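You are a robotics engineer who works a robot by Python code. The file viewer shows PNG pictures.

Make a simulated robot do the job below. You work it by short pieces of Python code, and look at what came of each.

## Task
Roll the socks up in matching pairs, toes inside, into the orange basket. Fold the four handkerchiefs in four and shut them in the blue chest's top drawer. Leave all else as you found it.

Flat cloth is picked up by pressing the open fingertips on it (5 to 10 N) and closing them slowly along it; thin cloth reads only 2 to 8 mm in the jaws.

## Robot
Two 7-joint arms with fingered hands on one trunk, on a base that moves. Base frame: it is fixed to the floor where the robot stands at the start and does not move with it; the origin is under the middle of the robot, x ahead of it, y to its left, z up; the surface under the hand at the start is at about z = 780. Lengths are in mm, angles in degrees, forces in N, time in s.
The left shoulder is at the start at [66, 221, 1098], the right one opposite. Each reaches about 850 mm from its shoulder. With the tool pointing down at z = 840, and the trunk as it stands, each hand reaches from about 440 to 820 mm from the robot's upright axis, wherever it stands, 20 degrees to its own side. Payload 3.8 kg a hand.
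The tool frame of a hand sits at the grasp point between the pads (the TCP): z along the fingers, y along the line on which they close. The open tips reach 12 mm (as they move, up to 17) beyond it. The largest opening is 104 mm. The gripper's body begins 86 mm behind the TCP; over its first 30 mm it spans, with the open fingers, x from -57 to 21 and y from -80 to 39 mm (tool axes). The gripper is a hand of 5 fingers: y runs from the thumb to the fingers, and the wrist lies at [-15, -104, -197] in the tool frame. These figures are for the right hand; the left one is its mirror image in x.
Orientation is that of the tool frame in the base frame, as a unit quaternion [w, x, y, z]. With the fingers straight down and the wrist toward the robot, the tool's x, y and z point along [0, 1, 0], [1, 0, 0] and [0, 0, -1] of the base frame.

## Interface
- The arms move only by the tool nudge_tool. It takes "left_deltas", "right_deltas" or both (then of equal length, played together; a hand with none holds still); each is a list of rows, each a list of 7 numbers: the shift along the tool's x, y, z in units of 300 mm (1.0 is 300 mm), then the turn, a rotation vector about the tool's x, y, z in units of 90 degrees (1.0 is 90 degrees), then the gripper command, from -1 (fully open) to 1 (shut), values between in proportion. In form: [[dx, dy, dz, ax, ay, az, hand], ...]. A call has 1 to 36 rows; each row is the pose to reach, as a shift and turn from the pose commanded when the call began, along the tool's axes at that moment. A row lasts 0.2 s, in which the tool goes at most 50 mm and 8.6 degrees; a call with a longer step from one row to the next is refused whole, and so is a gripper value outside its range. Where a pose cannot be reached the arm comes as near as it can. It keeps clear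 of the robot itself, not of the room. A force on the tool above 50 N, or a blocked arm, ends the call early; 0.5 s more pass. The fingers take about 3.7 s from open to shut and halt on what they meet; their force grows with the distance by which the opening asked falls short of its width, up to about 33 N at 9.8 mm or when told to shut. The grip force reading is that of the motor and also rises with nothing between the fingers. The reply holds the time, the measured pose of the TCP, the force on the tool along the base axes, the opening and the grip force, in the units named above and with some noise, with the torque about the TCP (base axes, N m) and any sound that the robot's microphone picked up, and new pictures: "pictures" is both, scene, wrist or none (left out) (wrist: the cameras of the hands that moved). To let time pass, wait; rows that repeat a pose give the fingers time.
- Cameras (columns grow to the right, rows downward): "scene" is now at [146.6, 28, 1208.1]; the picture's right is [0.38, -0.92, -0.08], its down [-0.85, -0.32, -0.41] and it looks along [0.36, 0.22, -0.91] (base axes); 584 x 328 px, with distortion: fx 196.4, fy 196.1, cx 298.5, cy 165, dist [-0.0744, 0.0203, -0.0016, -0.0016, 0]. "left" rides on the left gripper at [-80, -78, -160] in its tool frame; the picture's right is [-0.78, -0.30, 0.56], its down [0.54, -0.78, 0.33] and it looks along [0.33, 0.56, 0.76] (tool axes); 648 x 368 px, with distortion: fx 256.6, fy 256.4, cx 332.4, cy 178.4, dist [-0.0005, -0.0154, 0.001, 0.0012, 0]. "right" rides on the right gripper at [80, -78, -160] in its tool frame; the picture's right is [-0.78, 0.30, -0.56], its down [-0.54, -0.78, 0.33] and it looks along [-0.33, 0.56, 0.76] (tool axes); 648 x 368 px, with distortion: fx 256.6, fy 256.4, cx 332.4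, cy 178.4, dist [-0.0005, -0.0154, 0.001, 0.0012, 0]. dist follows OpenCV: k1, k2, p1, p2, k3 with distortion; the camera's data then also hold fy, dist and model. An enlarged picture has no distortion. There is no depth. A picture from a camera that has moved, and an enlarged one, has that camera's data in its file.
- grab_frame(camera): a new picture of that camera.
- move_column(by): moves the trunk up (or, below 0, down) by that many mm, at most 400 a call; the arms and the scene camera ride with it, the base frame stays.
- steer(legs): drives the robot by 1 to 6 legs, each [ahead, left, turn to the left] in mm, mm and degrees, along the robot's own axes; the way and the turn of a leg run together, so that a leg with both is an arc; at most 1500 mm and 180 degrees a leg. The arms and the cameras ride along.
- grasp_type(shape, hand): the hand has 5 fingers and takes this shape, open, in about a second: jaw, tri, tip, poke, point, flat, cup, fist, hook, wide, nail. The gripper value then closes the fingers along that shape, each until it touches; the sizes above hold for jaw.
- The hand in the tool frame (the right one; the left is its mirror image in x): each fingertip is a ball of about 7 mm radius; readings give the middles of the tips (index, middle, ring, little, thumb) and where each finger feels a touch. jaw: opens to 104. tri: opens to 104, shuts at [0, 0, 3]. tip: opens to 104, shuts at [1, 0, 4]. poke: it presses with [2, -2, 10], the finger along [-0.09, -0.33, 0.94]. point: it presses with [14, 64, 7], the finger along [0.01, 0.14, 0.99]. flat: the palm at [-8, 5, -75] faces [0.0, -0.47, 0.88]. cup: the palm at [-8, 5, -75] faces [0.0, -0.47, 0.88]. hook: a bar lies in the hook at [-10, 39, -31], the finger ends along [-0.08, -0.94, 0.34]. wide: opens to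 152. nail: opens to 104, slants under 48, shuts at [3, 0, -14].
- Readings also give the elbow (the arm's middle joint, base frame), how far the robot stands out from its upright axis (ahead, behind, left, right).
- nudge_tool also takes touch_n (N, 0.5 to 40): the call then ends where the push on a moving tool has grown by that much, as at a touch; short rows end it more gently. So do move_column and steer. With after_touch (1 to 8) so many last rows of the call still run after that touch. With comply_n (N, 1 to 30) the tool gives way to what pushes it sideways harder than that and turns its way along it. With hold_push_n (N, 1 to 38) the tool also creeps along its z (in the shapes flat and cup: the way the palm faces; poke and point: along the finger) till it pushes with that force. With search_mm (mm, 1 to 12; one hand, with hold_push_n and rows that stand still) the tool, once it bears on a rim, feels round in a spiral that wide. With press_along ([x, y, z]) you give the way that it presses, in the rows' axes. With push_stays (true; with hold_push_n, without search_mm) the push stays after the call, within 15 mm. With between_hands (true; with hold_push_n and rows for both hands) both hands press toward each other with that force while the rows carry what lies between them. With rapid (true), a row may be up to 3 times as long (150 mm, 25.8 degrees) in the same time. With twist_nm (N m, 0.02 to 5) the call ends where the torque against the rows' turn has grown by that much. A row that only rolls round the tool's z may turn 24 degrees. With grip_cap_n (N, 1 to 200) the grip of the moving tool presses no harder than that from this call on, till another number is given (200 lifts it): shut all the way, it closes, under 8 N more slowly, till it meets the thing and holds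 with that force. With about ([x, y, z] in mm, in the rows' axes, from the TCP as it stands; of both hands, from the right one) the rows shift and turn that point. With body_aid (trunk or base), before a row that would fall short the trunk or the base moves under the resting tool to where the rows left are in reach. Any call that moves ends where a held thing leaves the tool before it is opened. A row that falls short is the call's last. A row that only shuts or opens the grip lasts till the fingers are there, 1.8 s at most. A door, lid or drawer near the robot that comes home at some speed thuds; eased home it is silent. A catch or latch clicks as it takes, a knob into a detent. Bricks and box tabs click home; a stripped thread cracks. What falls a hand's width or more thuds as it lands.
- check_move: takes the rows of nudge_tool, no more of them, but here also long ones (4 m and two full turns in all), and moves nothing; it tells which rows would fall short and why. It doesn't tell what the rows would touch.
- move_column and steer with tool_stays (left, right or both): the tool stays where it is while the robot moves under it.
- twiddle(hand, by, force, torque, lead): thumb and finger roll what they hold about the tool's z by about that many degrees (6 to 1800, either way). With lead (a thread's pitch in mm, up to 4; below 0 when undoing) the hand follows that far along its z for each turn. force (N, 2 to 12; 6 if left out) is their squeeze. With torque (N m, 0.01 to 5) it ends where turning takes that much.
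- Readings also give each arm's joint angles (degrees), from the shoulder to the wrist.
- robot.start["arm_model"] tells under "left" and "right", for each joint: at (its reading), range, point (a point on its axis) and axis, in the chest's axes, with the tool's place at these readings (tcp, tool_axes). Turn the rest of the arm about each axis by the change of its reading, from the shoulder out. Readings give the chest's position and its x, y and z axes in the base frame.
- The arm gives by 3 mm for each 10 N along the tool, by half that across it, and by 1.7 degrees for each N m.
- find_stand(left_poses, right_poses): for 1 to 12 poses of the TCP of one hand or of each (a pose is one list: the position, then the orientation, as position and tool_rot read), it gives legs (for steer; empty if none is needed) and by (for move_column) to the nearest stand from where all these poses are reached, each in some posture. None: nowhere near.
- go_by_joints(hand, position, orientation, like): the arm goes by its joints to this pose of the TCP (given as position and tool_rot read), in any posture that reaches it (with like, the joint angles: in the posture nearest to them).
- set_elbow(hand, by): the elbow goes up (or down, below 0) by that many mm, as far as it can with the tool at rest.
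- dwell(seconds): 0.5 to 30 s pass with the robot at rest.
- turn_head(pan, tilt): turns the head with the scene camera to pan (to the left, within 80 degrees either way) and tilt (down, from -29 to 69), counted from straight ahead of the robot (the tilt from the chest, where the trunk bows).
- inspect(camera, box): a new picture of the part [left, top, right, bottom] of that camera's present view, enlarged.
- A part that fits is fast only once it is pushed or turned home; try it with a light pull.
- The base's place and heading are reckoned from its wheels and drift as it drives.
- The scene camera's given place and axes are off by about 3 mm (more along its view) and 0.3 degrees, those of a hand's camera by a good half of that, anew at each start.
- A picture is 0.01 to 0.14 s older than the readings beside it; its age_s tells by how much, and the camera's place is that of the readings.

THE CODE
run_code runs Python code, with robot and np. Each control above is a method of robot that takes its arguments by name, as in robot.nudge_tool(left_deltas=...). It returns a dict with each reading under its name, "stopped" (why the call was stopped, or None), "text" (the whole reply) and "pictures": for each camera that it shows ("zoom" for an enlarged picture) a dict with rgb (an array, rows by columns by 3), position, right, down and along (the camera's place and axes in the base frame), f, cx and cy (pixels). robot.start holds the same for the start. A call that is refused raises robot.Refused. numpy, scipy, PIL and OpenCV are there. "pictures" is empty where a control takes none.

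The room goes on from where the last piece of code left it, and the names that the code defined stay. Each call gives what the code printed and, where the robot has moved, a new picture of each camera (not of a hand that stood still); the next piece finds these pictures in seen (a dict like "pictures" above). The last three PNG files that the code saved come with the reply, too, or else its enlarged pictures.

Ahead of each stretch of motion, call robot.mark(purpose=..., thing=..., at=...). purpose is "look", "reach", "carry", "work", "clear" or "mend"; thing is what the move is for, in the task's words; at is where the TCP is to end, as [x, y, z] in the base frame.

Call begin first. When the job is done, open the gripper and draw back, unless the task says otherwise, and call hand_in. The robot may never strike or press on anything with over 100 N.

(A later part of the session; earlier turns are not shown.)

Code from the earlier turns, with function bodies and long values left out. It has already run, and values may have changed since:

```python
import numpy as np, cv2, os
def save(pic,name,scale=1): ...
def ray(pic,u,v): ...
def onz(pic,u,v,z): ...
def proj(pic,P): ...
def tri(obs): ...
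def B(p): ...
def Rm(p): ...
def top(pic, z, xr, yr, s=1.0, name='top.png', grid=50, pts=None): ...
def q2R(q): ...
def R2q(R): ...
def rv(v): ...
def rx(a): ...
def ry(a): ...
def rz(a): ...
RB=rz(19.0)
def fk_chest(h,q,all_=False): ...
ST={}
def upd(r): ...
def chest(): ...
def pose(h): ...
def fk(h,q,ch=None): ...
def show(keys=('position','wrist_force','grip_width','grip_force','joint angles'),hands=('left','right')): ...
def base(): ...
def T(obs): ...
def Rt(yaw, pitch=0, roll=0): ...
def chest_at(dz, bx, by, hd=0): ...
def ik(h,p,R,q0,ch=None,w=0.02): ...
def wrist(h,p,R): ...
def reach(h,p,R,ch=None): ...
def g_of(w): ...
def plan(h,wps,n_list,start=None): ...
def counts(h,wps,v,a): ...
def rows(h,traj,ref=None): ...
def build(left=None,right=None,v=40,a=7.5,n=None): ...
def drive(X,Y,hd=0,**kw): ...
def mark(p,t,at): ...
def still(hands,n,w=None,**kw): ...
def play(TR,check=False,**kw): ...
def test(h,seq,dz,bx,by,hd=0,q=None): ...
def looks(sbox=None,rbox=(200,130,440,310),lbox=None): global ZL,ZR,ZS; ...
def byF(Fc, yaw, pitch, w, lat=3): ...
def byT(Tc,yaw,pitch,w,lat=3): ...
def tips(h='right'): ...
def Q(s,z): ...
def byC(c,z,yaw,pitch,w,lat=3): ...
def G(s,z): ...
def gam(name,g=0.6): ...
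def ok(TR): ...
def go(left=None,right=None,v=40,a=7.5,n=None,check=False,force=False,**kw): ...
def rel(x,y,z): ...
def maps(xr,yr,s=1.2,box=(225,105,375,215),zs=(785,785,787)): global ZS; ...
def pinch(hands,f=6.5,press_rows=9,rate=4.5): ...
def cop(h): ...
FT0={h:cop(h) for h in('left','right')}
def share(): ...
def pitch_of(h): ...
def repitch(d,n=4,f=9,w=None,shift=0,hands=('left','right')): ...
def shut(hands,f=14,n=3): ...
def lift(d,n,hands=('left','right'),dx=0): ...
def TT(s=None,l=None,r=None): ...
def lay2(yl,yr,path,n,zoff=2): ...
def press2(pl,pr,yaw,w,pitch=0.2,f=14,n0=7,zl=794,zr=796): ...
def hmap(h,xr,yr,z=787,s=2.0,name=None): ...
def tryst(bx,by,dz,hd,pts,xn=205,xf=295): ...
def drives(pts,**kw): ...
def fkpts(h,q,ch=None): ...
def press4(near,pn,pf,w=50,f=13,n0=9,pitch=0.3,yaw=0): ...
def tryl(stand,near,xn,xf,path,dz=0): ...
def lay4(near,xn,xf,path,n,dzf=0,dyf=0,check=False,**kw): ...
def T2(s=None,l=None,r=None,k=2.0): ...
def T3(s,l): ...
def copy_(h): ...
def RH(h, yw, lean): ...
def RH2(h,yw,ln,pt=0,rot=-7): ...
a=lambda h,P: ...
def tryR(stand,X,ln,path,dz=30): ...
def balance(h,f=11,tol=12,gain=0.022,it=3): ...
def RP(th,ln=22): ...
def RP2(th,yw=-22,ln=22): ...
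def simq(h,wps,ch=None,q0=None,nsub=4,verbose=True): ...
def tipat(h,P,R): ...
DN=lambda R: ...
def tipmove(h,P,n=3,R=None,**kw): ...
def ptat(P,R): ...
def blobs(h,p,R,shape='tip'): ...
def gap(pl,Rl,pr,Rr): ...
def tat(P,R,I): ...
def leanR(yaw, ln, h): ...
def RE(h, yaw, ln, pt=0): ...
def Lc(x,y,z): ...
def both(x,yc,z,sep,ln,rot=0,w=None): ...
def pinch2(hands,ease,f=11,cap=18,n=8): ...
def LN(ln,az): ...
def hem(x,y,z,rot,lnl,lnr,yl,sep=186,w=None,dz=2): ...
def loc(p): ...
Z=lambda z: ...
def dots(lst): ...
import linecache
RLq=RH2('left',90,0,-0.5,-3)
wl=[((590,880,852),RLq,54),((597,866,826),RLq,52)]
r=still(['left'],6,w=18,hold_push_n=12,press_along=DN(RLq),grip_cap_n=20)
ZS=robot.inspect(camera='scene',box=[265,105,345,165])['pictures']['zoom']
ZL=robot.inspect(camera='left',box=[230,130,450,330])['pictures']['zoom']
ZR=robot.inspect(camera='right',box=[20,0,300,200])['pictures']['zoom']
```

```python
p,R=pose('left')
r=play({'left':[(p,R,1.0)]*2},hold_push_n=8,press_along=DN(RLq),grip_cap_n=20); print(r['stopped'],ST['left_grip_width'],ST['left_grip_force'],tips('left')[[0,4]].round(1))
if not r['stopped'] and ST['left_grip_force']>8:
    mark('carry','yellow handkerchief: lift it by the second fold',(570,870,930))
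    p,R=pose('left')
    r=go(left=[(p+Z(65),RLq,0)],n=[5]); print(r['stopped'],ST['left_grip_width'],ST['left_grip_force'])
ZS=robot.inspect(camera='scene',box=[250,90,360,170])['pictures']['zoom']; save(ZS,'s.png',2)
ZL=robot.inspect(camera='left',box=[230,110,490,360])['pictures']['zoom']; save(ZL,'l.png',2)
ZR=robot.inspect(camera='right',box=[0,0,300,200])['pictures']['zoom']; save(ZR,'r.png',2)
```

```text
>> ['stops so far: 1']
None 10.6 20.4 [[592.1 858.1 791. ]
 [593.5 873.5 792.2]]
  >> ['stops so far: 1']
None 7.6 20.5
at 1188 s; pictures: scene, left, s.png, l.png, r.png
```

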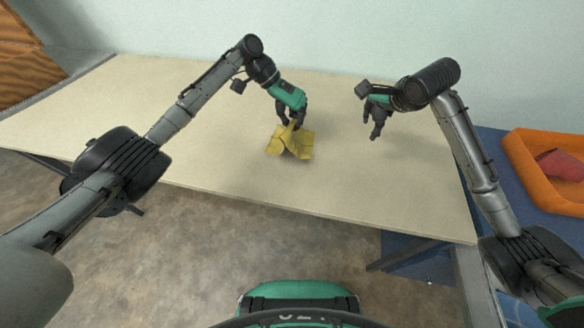

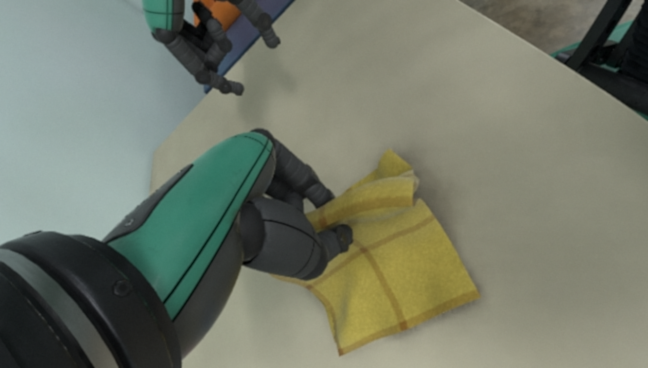

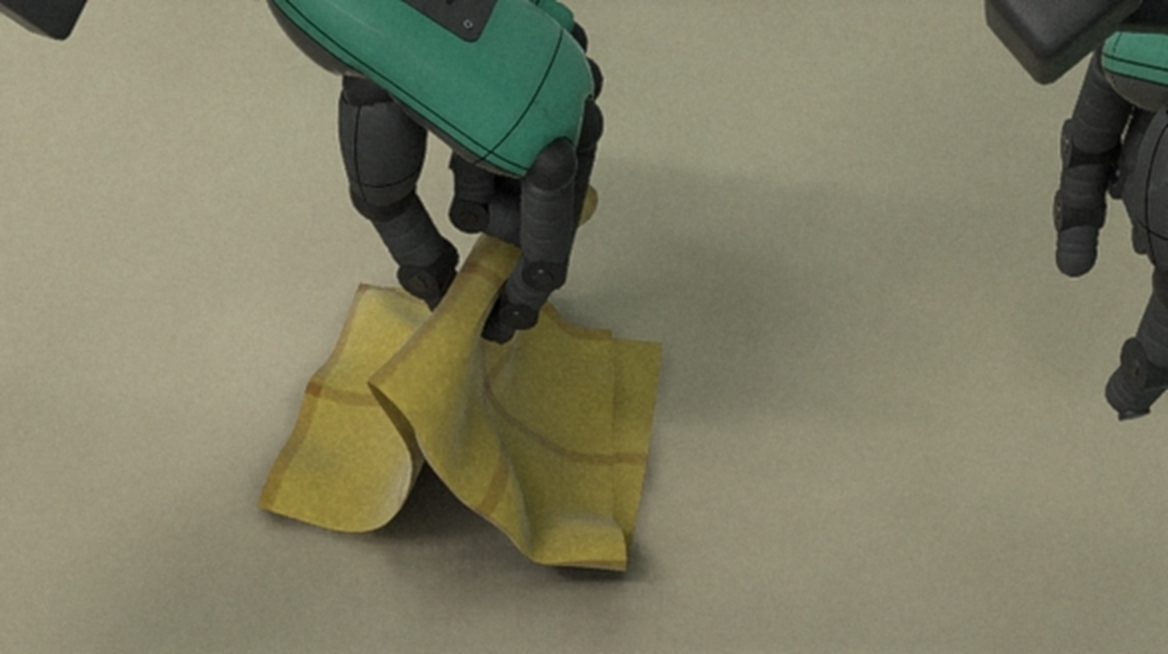

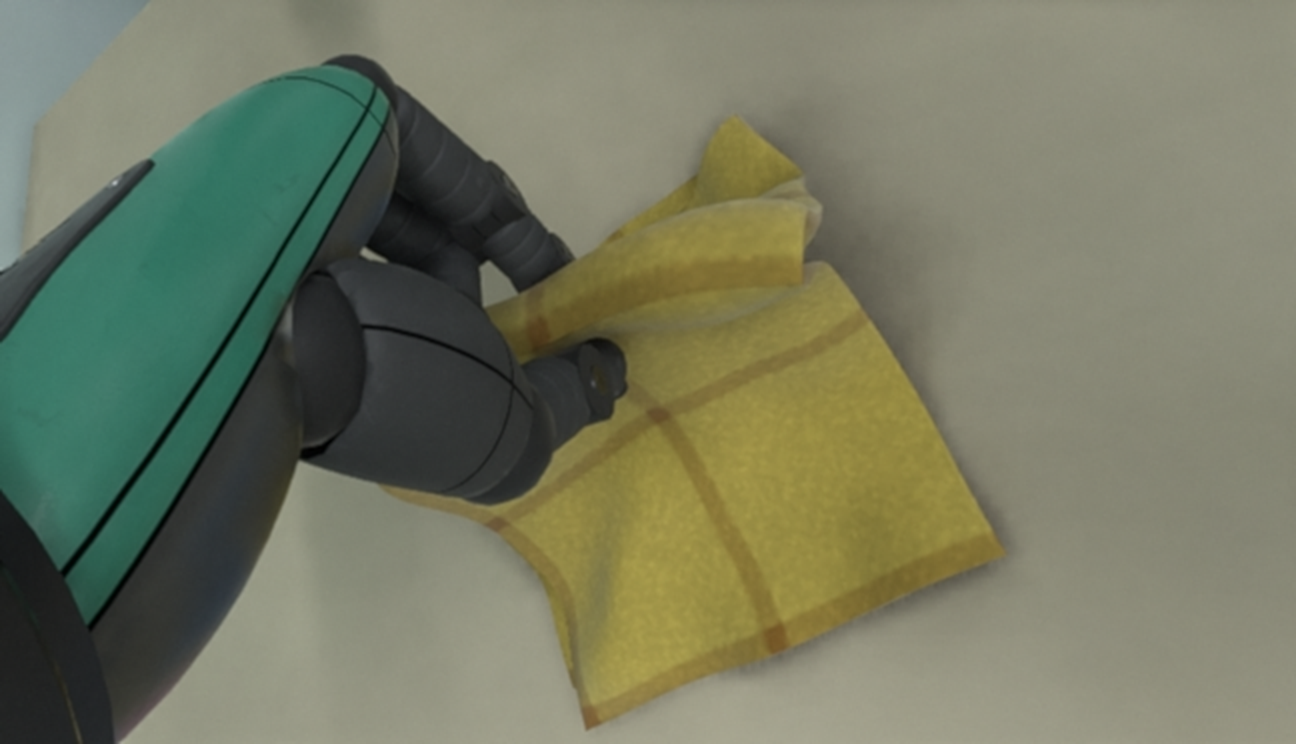

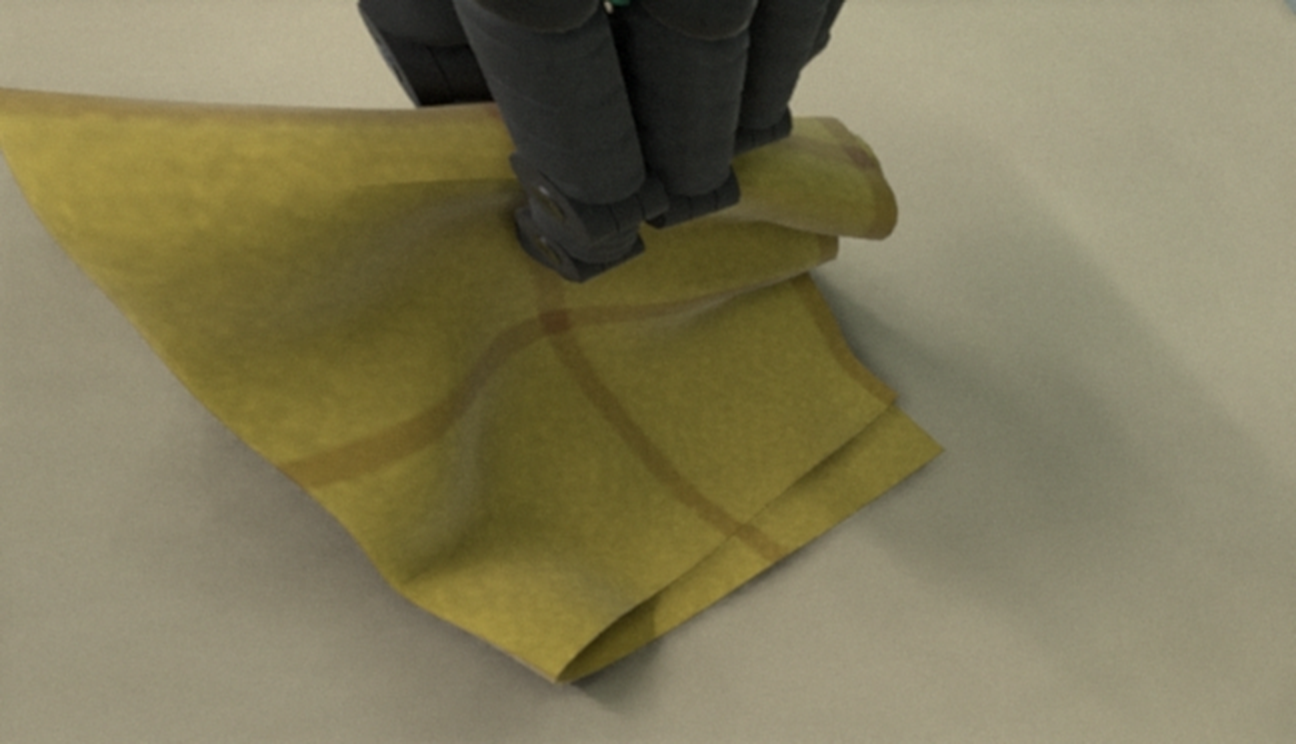

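```python
p,R=pose('left')
r=go(left=[((588,866,905),RLq,0),((560,870,930),RLq,0)],n=[4,3]); print(r['stopped'],ST['left_grip_width'],ST['left_grip_force'])
ZS=robot.inspect(camera='scene',box=[235,80,355,170])['pictures']['zoom']; save(ZS,'s.png',2)
ZL=robot.inspect(camera='left',box=[230,110,490,360])['pictures']['zoom']; save(ZL,'l.png',2)
ZR=robot.grab_frame(camera='right')['pictures']['right']; save(ZR,'r.png',2)
def RPL(th,yw=0,ln=0): return rx(th)@rz(yw)@ry(-ln)@Rt(-90,0)
for (bx,by,hd,dz) in [(-195,150,-12,30),(-195,150,-25,30),(-195,150,-25,-40),(-195,150,-18,-60)]:
    ch=chest_at(dz,bx,by,hd); print('==',bx,by,hd,dz)
    wl=[((230,150,900),RPL(0)),((207,85,720),RPL(4)),((207,40,680),RPL(12)),((207,0,645),RPL(28,0,-6)),((207,-45,615),RPL(42,0,-8)),((207,-95,630),RPL(40,0,-8))]
    simq('left',wl,ch,q0=ST['left_joint angles'])
```

```text
>> ['stops so far: 1']
None 7.6 19.4
== -195 150 -12 30
left [230. 150. 900.] err 0.0 0.0 q [ 46.  46. -35. 122.  79. -81. -23.] elbow [ 92. 517. 971.] wrist [ 245.  254. 1097.]
left [207.  85. 720.] err 0.0 0.0 q [ 37.  34. -53. 107.  56. -66. -27.] elbow [ 66. 465. 911.] wrist [222. 175. 924.]
left [207.  40. 680.] err 0.0 0.0 q [ 41.  21. -60.  94.  47. -70. -23.] elbow [ 82. 399. 900.] wrist [222. 101. 895.]
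left [207.   0. 645.] err 0.0 0.0 q [ 50.   1. -65.  65.  45. -79. -21.] elbow [ 98. 292. 917.] wrist [243.   1. 866.]
left [207. -45. 615.] err 9.0 3.8 q [ 64. -22. -90.  24.  66. -70. -22.] elbow [ 85. 177. 980.] wrist [238. -78. 836.]
left [207. -95. 630.] err 19.6 8.2 q [ 66. -22. -90.  29.  67. -66. -18.] elbow [ 90. 176. 986.] wrist [227. -95. 859.]
== -195 150 -25 30
left [230. 150. 900.] err 0.0 0.0 q [ 17.  36.   1. 133.  70. -98. -26.] elbow [ 76. 457. 900.] wrist [ 245.  254. 1097.]
left [207.  85. 720.] err 0.0 0.0 q [  8.  28. -20. 118.  45. -77. -35.] elbow [ 25. 433. 868.] wrist [222. 175. 924.]
left [207.  40. 680.] err 0.0 0.0 q [ 17.  20. -30. 105.  34. -80. -31.] elbow [ 44. 376. 857.] wrist [222. 101. 895.]
left [207.   0. 645.] err 0.0 0.0 q [ 32.   7. -38.  81.  27. -89. -25.] elbow [ 76. 285. 869.] wrist [243.   1. 866.]
left [207. -45. 615.] err 0.0 0.0 q [ 48. -11. -43.  42.  22. -86. -23.] elbow [ 93. 178. 922.] wrist [249. -97. 828.]
left [207. -95. 630.] err 0.2 0.1 q [ 62. -22. -50.  16.  34. -75. -25.] elbow [ 94. 115. 986.] wrist [ 249. -139.  845.]
== -195 150 -25 -40
left [230. 150. 900.] err 0.0 0.0 q [  32.   37.    4.  137.   79. -108.  -15.] elbow [136. 433. 843.] wrist [ 245.  254. 1097.]
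left [207.  85. 720.] err 0.0 0.0 q [ 15.  32. -18. 130.  50. -86. -25.] elbow [ 63. 438. 804.] wrist [222. 175. 924.]
left [207.  40. 680.] err 0.0 0.0 q [ 25.  25. -31. 119.  39. -89. -22.] elbow [ 84. 382. 792.] wrist [222. 101. 895.]
left [207.   0. 645.] err 0.0 0.0 q [  38.   12.  -41.   96.   33. -100.  -17.] elbow [112. 296. 799.] wrist [243.   1. 866.]
left [207. -45. 615.] err 0.0 0.0 q [  49.   -3.  -47.   68.   28. -101.  -15.] elbow [123. 207. 830.] wrist [249. -97. 828.]
left [207. -95. 630.] err 0.0 0.0 q [ 55. -10. -47.  56.  28. -98. -15.] elbow [123. 165. 856.] wrist [ 249. -139.  845.]
== -195 150 -18 -60
left [230. 150. 900.] err 0.0 0.0 q [ 52.  48. -17. 132.  88. -94. -11.] elbow [154. 492. 888.] wrist [ 245.  254. 1097.]
left [207.  85. 720.] err 0.0 0.0 q [ 37.  41. -39. 127.  58. -79. -16.] elbow [113. 470. 827.] wrist [222. 175. 924.]
left [207.  40. 680.] err 0.0 0.0 q [ 44.  29. -50. 116.  48. -84. -12.] elbow [131. 406. 810.] wrist [222. 101. 895.]
left [207.   0. 645.] err 0.0 0.0 q [ 54.  13. -58.  93.  46. -95.  -9.] elbow [150. 313. 816.] wrist [243.   1. 866.]
left [207. -45. 615.] err 0.0 0.0 q [ 62.  -5. -64.  63.  43. -97. -10.] elbow [145. 215. 844.] wrist [249. -97. 828.]
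left [207. -95. 630.] err 0.0 0.0 q [ 67. -15. -63.  49.  44. -94. -12.] elbow [136. 169. 872.] wrist [ 249. -139.  845.]
at 1191 s; pictures: scene, left, s.png, l.png, r.png
```

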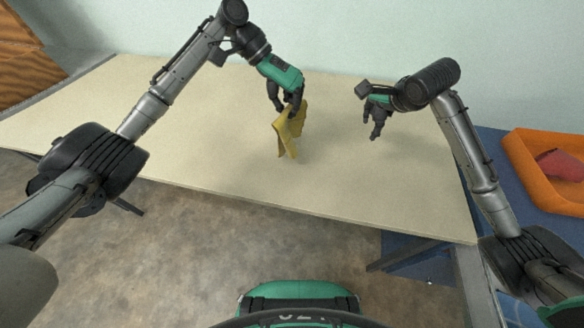

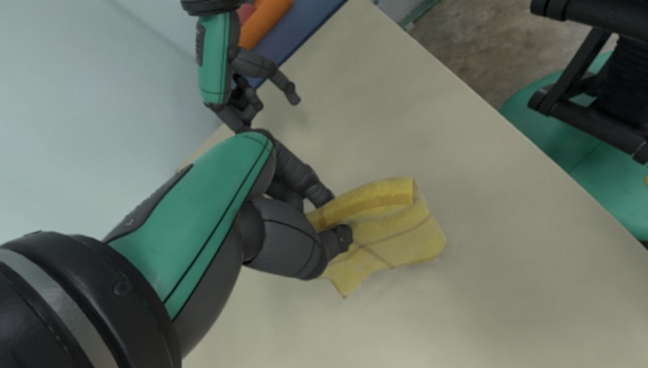

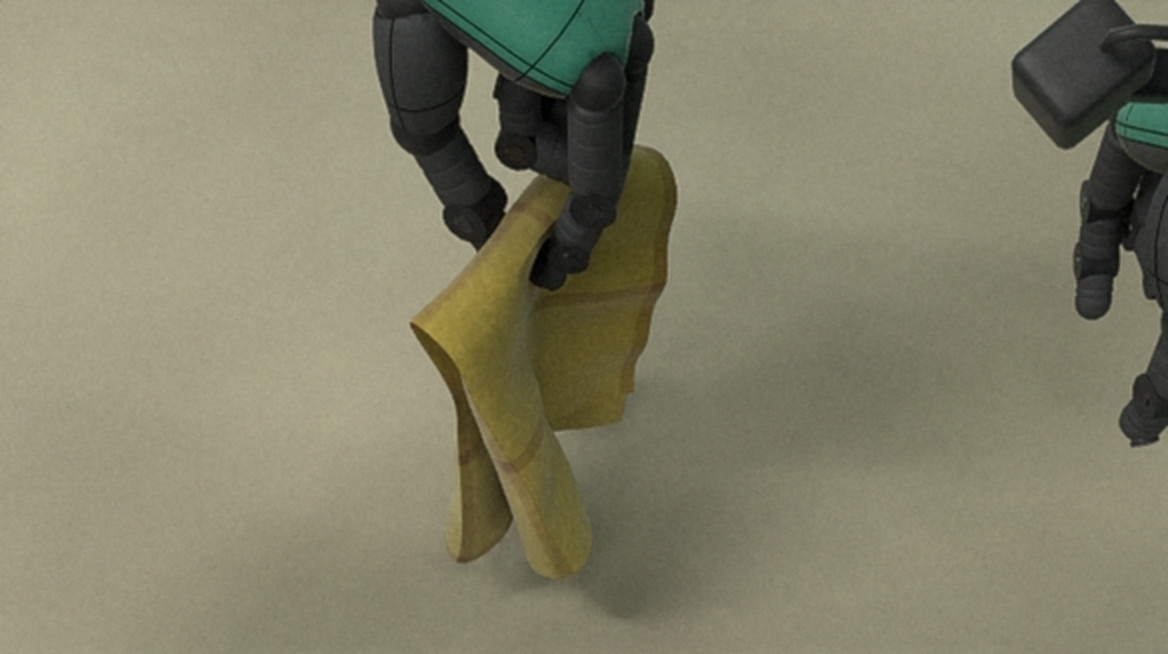

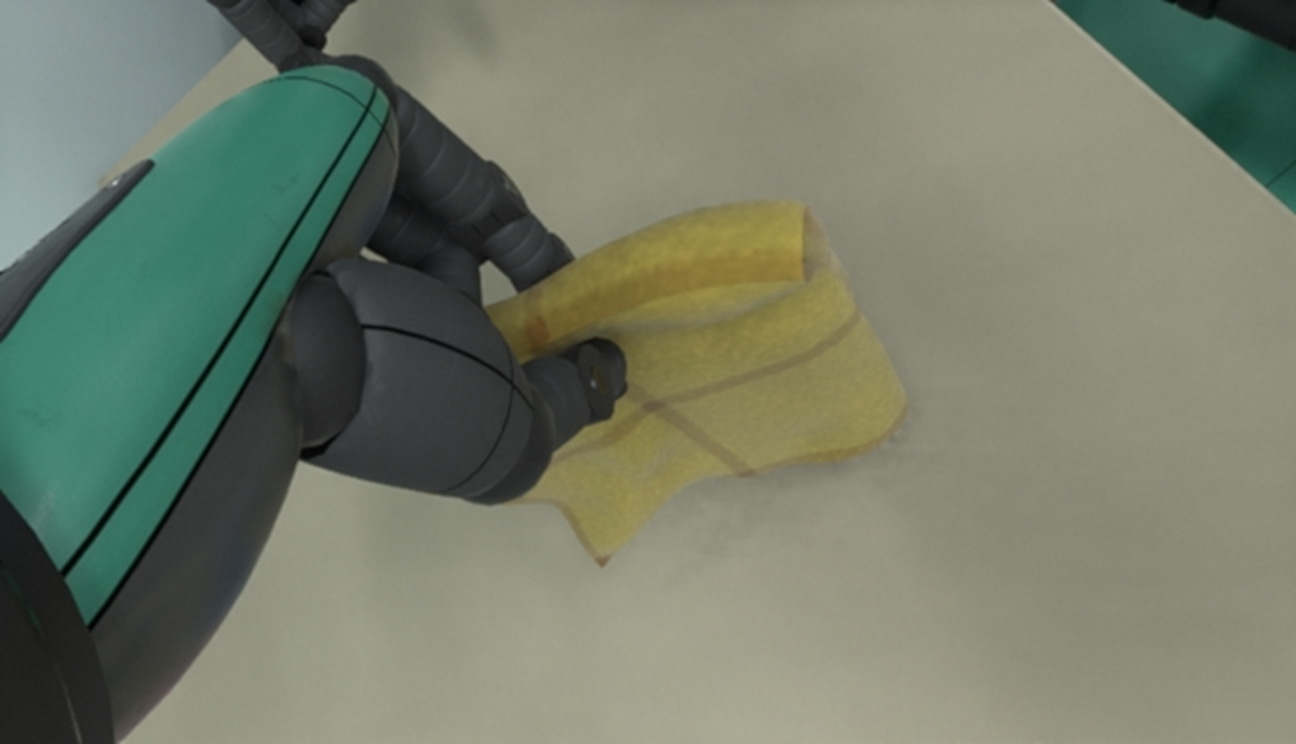

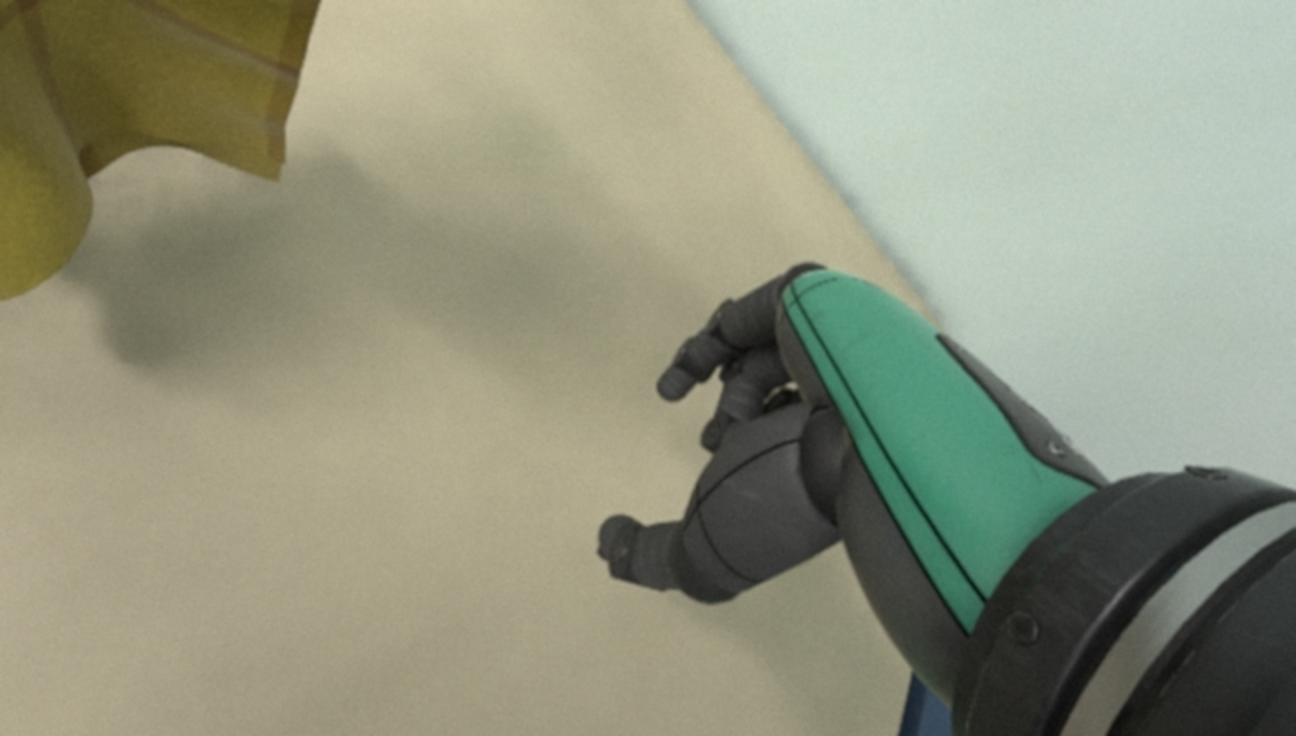

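```python
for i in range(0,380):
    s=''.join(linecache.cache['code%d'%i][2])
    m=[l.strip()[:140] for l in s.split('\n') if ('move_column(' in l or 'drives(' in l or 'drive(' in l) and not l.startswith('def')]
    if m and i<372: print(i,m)
print('elbow now local', rz(-base()[2])@(RB.T@np.array(ST['right_elbow'])-np.array([base()[0],base()[1],0])))
ZS=robot.inspect(camera='scene',box=[265,95,325,170])['pictures']['zoom']; save(ZS,'s.png',2)
ZR=robot.inspect(camera='right',box=[0,0,220,170])['pictures']['zoom']; save(ZR,'r.png',2)
```

```text
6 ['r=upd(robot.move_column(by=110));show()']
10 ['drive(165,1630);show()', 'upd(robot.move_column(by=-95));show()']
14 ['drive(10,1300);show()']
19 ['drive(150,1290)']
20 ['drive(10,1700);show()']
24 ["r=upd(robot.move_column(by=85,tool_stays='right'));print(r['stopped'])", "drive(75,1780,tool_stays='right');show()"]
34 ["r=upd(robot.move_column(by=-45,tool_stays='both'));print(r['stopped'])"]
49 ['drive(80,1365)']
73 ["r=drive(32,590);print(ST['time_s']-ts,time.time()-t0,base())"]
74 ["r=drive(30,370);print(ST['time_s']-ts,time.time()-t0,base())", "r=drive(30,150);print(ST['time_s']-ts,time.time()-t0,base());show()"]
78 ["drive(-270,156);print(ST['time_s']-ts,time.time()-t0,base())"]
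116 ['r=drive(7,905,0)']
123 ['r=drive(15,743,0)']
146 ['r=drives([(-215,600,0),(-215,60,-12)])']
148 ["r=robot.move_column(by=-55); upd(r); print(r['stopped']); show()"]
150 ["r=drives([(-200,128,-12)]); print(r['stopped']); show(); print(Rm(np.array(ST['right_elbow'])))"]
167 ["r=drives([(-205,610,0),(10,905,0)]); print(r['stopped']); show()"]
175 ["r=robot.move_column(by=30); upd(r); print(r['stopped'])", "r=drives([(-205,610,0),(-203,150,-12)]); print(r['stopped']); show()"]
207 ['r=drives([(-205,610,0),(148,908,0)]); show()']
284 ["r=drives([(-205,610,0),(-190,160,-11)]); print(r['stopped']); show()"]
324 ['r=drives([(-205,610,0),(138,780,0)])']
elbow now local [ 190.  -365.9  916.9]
at 1191 s; pictures: s.png, r.png
```

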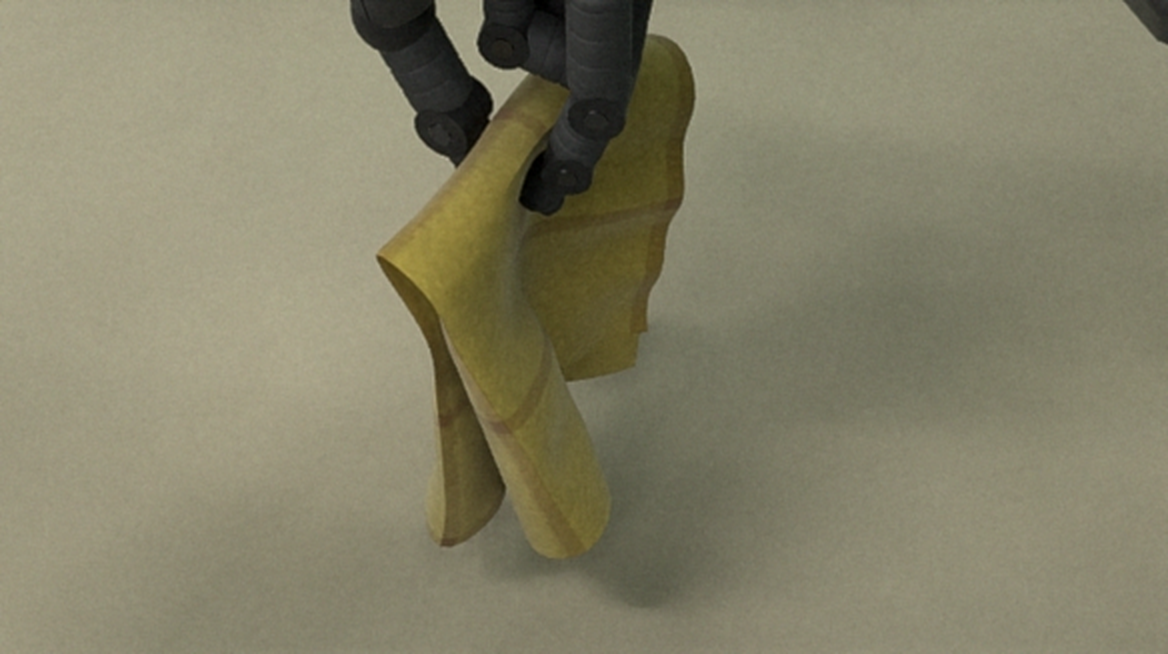

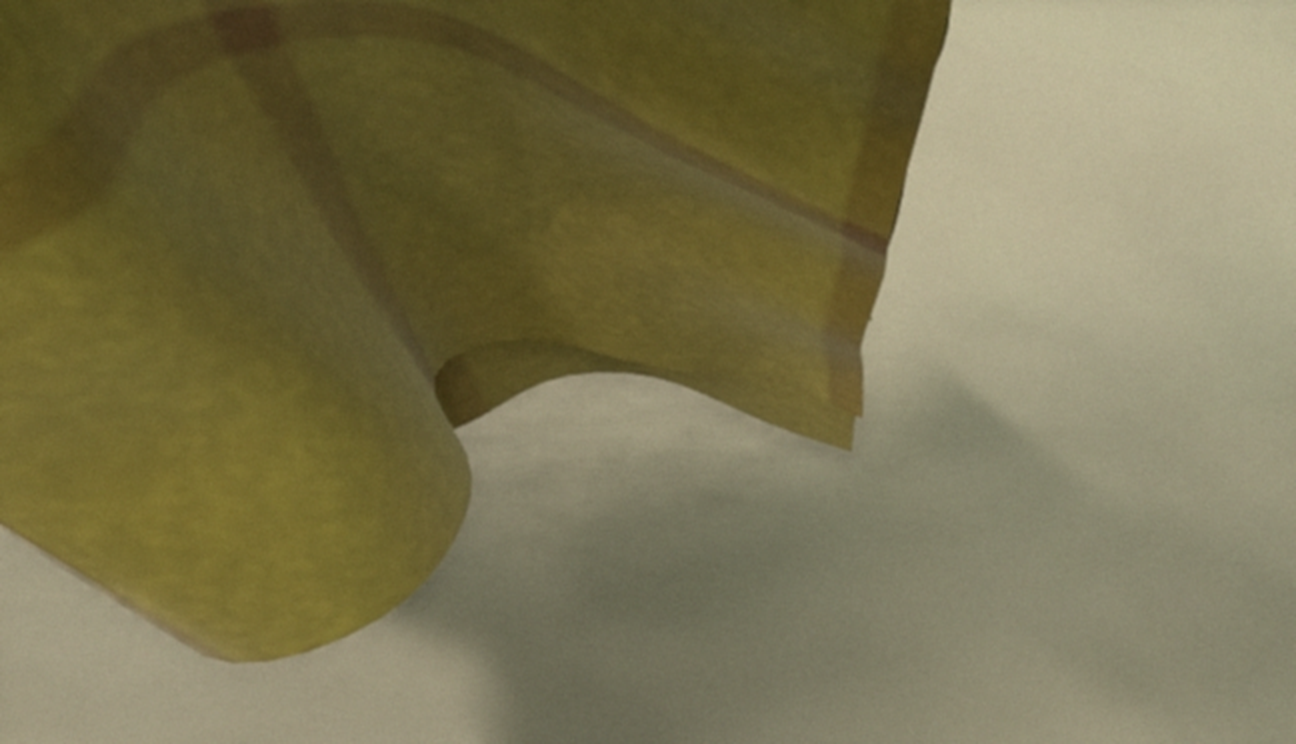

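```python
SX,SY,SH=-205,145,-24
bx,by,hd=base()
def toS(p,R):  # pose wanted at the drawer stand -> same pose relative to the base here
    q=rz(-SH)@(np.array(p,float)-np.array([SX,SY,0]))
    return np.array([bx,by,0])+rz(hd)@q, rz(hd-SH)@R
pLc,RLc=toS((215,85,925),RPL(0))
pRc,RRc=toS((90,-175,930),Rt(0,-18))
print(pLc.round(),pRc.round())
ql=simq('left',[(pLc,RLc)]); qr=simq('right',[(pRc,RRc)])
ch=chest_at(30,SX,SY,SH)
simq('right',[((90,-175,930),Rt(0,-18))],ch,q0=qr[-1])
ch=chest_at(-20,SX,SY,SH)
wl=[((225,85,875),RPL(0)),((207,85,720),RPL(4)),((207,40,680),RPL(12)),((207,0,645),RPL(28,0,-6)),((207,-45,615),RPL(42,0,-8)),((207,-95,630),RPL(40,0,-8))]
simq('left',wl,ch,q0=ql[-1])
print([gap(np.array(w[0],float),w[1],np.array([100,-175,880.]),Rt(0,-18))[0] for w in wl])
print(gap(pLc,RLc,pRc,RRc))
```

```text
[422. 928. 925.] [472. 644. 930.]
left [422. 928. 925.] err 0.0 0.0 q [ 45.  54. -32. 128.  79. -78. -11.] elbow [ 131. 1205.  995.] wrist [ 373. 1021. 1122.]
right [472. 644. 930.] err 18.9 6.8 q [  6.  31.   6. 143.  47. -83.   3.] elbow [189. 380. 880.] wrist [ 393.  529. 1092.]
right [  90. -175.  930.] err 21.5 7.9 q [  11.    1.   11.  143.   33. -101.  -18.] elbow [-211. -106.  840.] wrist [ -38. -227. 1092.]
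left [225.  85. 875.] err 0.0 0.0 q [ 46.  55. -29. 130.  80. -78. -10.] elbow [155. 480. 942.] wrist [ 240.  189. 1072.]
left [207.  85. 720.] err 0.0 0.0 q [ 32.  53. -41. 125.  61. -65. -16.] elbow [118. 487. 905.] wrist [222. 175. 924.]
left [207.  40. 680.] err 0.0 0.0 q [ 40.  39. -51. 113.  51. -74. -12.] elbow [134. 417. 869.] wrist [222. 101. 895.]
left [207.   0. 645.] err 0.0 0.0 q [ 50.  21. -58.  91.  48. -87.  -9.] elbow [151. 317. 861.] wrist [243.   1. 866.]
left [207. -45. 615.] err 0.0 0.0 q [ 58.   1. -64.  60.  46. -91. -11.] elbow [143. 210. 882.] wrist [249. -97. 828.]
left [207. -95. 630.] err 0.0 0.0 q [ 63.  -8. -63.  47.  46. -88. -13.] elbow [133. 163. 906.] wrist [ 249. -139.  845.]
[(np.float64(191.0), 10, 10), (np.float64(229.0), 6, 10), (np.float64(201.0), 5, 10), (np.float64(137.0), 3, 10), (np.float64(88.0), 3, 10), (np.float64(62.0), 3, 10)]
[(np.float64(191.0), 10, 10), (np.float64(196.0), 9, 10), (np.float64(199.0), 10, 9), (np.float64(200.0), 9, 9)]
at 1191 s; pictures: none, as the robot has not moved
```

```python
for P,R in [((150,-200,950),Rt(-10,-15)),((160,-210,955),Rt(-15,-25)),((150,-200,945),Rt(0,-25))]:
    pRc,RRc=toS(P,R)
    qr=simq('right',[(pRc,RRc)])
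    el=fkpts('right',qr[-1],None)[3]; e=rz(-hd)@(el-np.array([bx,by,0])); print(' elbow at stand',(np.array([SX,SY,0])+rz(SH)@e).round())
    print(' ',[gap(np.array(w[0],float),w[1],np.array(P,float)+np.array([15,-6,-52]),R)[0] for w in wl[3:]])
    go(right=[(pRc,RRc,50)],n=[6],check=True)
```

```text
right [536. 659. 950.] err 0.0 0.0 q [ 22.  39. -10. 140.  31. -85.  26.] elbow [255. 366. 912.] wrist [ 405.  579. 1113.]
 elbow at stand [-248. -273.  912.]
  [(np.float64(158.0), 3, 10), (np.float64(93.0), 3, 10), (np.float64(53.0), 3, 10)]
6 rows: ['every row is in reach']
right [550. 656. 955.] err 0.0 0.0 q [ 15.  39. -10. 143.  19. -74.  31.] elbow [228. 359. 905.] wrist [ 388.  579. 1090.]
 elbow at stand [-275. -263.  905.]
  [(np.float64(163.0), 0, 0), (np.float64(110.0), 3, 10), (np.float64(70.0), 3, 10)]
6 rows: ['every row is in reach']
right [536. 659. 945.] err 0.0 0.0 q [  7.  40.  -0. 141.  38. -64.  13.] elbow [201. 344. 907.] wrist [ 400.  542. 1080.]
 elbow at stand [-305. -259.  907.]
  [(np.float64(152.0), 3, 10), (np.float64(90.0), 3, 10), (np.float64(52.0), 3, 10)]
6 rows: ['every row is in reach']
at 1191 s; pictures: scene
```

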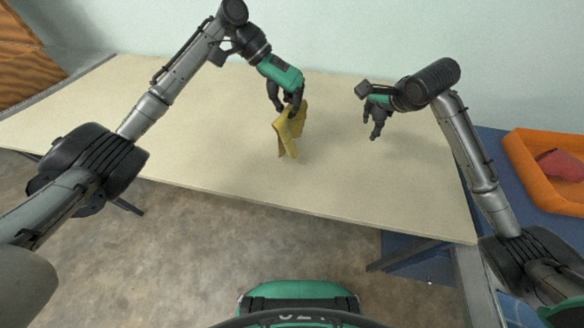

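```python
pRc,RRc=toS((165,-205,945),Rt(-10,-22))
mark('carry','yellow handkerchief into the drawer',(207,-45,615))
r=go(left=[(pLc,RLc,0)],right=[(pRc,RRc,50)],n=[8]); print(r['stopped'],ST['left_grip_width'],ST['left_grip_force'])
e=rz(-hd)@(RB.T@np.array(ST['right_elbow'])-np.array([bx,by,0])); eS=np.array([SX,SY,0])+rz(SH)@e; print(e.round(),'elbow at stand',eS.round())
if eS[1]>-275 and ST['left_grip_force']>10:
    r=drives([(-205,610,0),(SX,SY+8,SH)]); print(r['stopped']); show(); print(RB.T@np.array(ST['right_elbow']))
    ZS=robot.inspect(camera='scene',box=[200,110,400,270])['pictures']['zoom']; save(ZS,'s.png',2)
    top(ZS,590,(60,470),(-320,320),1.8,'a.png',50); gam('a.png',0.7)
```

```text
>> ['stops so far: 1']
None 7.5 20.0
[ 111. -403.  909.] elbow at stand [-268. -269.  909.]
None
t 1198.1 stopped None base [-206.5  169.   -24.3] chest [-191.9  162.9 1136.6] tilt 9.1 travel [-210.0, 246.0]
left [216.5 103.1 924.9] z [-0.0, -0.0, -1.0] y [-0.01, -1.0, 0.0] F [ 0.1 -0.3  0.4] w 7.5 gf 19.8 q [45.7, 54.1, -32.6, 127.5, 79.3, -77.6, -10.7]
right [ 164.7 -185.6  945.5] z [0.37, -0.07, -0.93] y [0.91, -0.17, 0.37] F [0.4 0.4 0.3] w 51.3 gf 0.1 q [16.6, 39.7, -10.0, 139.9, 25.6, -73.7, 26.2]
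[-271.2 -247.1  907.9]
at 1198 s; pictures: scene, right, left, s.png, a.png
```

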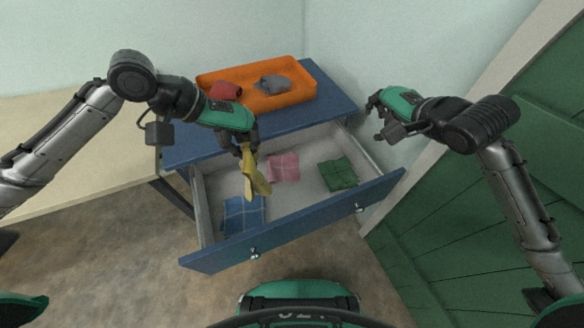

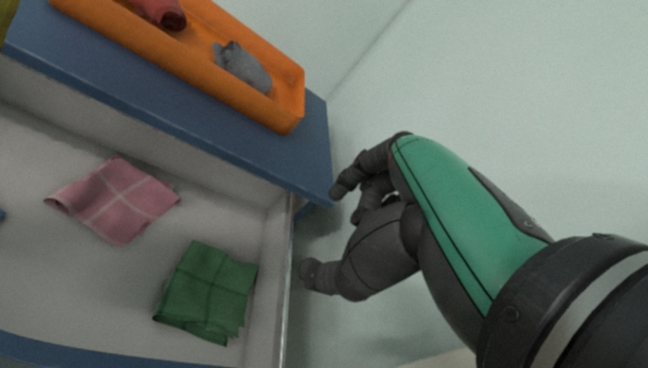

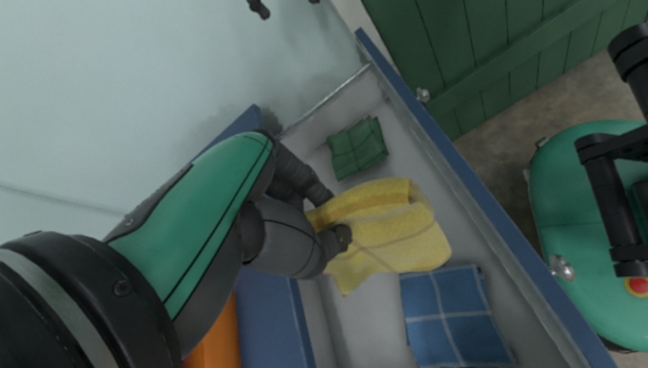

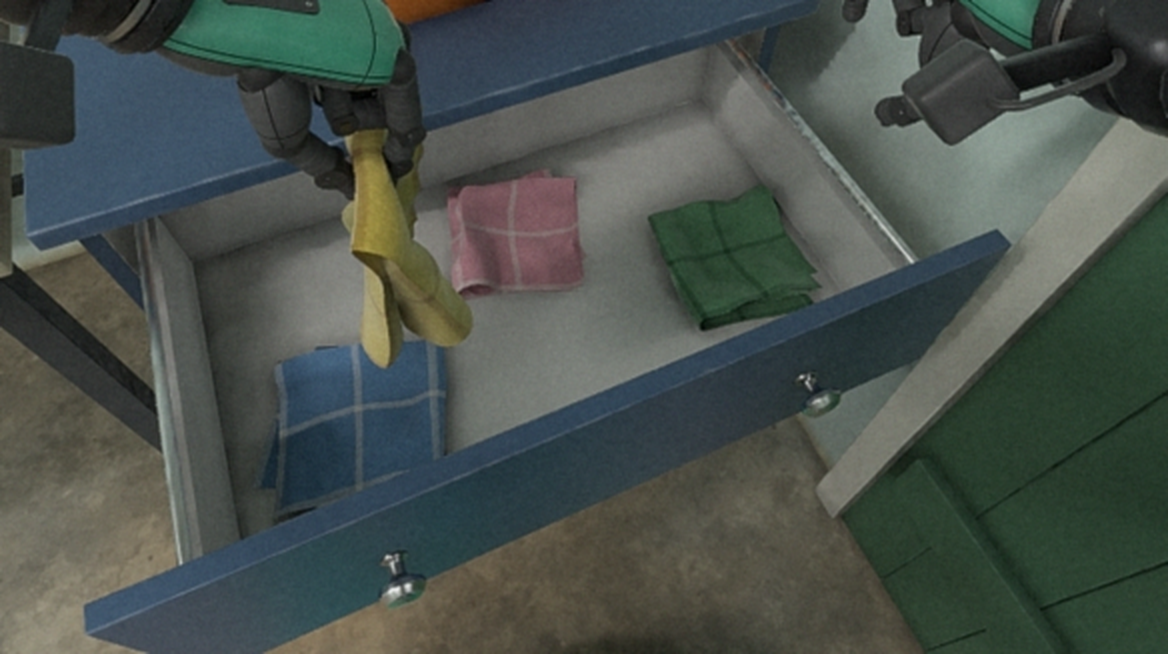

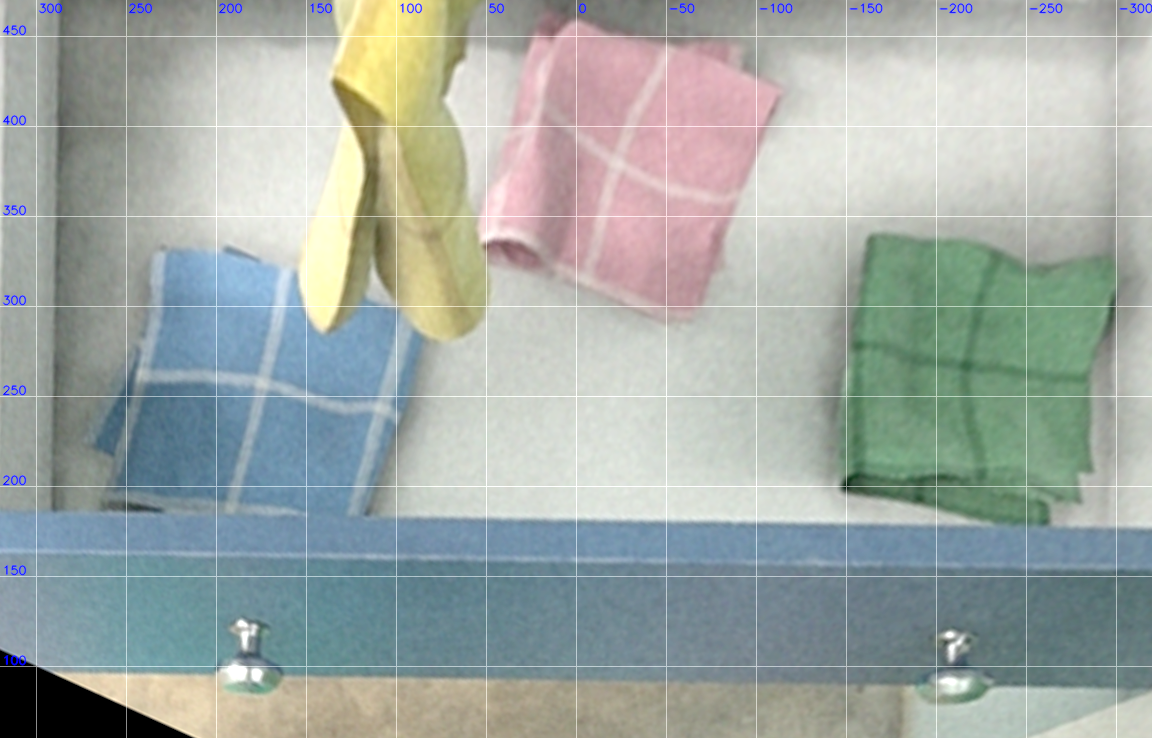

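```python
Lf=robot.grab_frame(camera='left')['pictures']['left']
Rf=robot.grab_frame(camera='right')['pictures']['right']
top(Lf,590,(60,400),(-320,320),1.8,'a.png',50); gam('a.png',0.7)
ZL=robot.inspect(camera='left',box=[270,20,640,330])['pictures']['zoom']; save(ZL,'l.png',2); gam('l.png',0.75)
ZS2=robot.inspect(camera='scene',box=[230,130,290,210])['pictures']['zoom']; save(ZS2,'s.png',2)
for nm,(u,v,z) in dict(pl_in=(86,604,758),pl_out=(88,634,758),pr_in=(998,231,758),pr_out=(1010,247,758)).items(): print(nm,Rm(onz(ZS,u/2,v/2,z)).round())
```

```text
pl_in [121. 333. 758.]
pl_out [104. 333. 758.]
pr_in [ 109. -338.  758.]
pr_out [  93. -336.  758.]
at 1201 s; pictures: a.png, l.png, s.png
```

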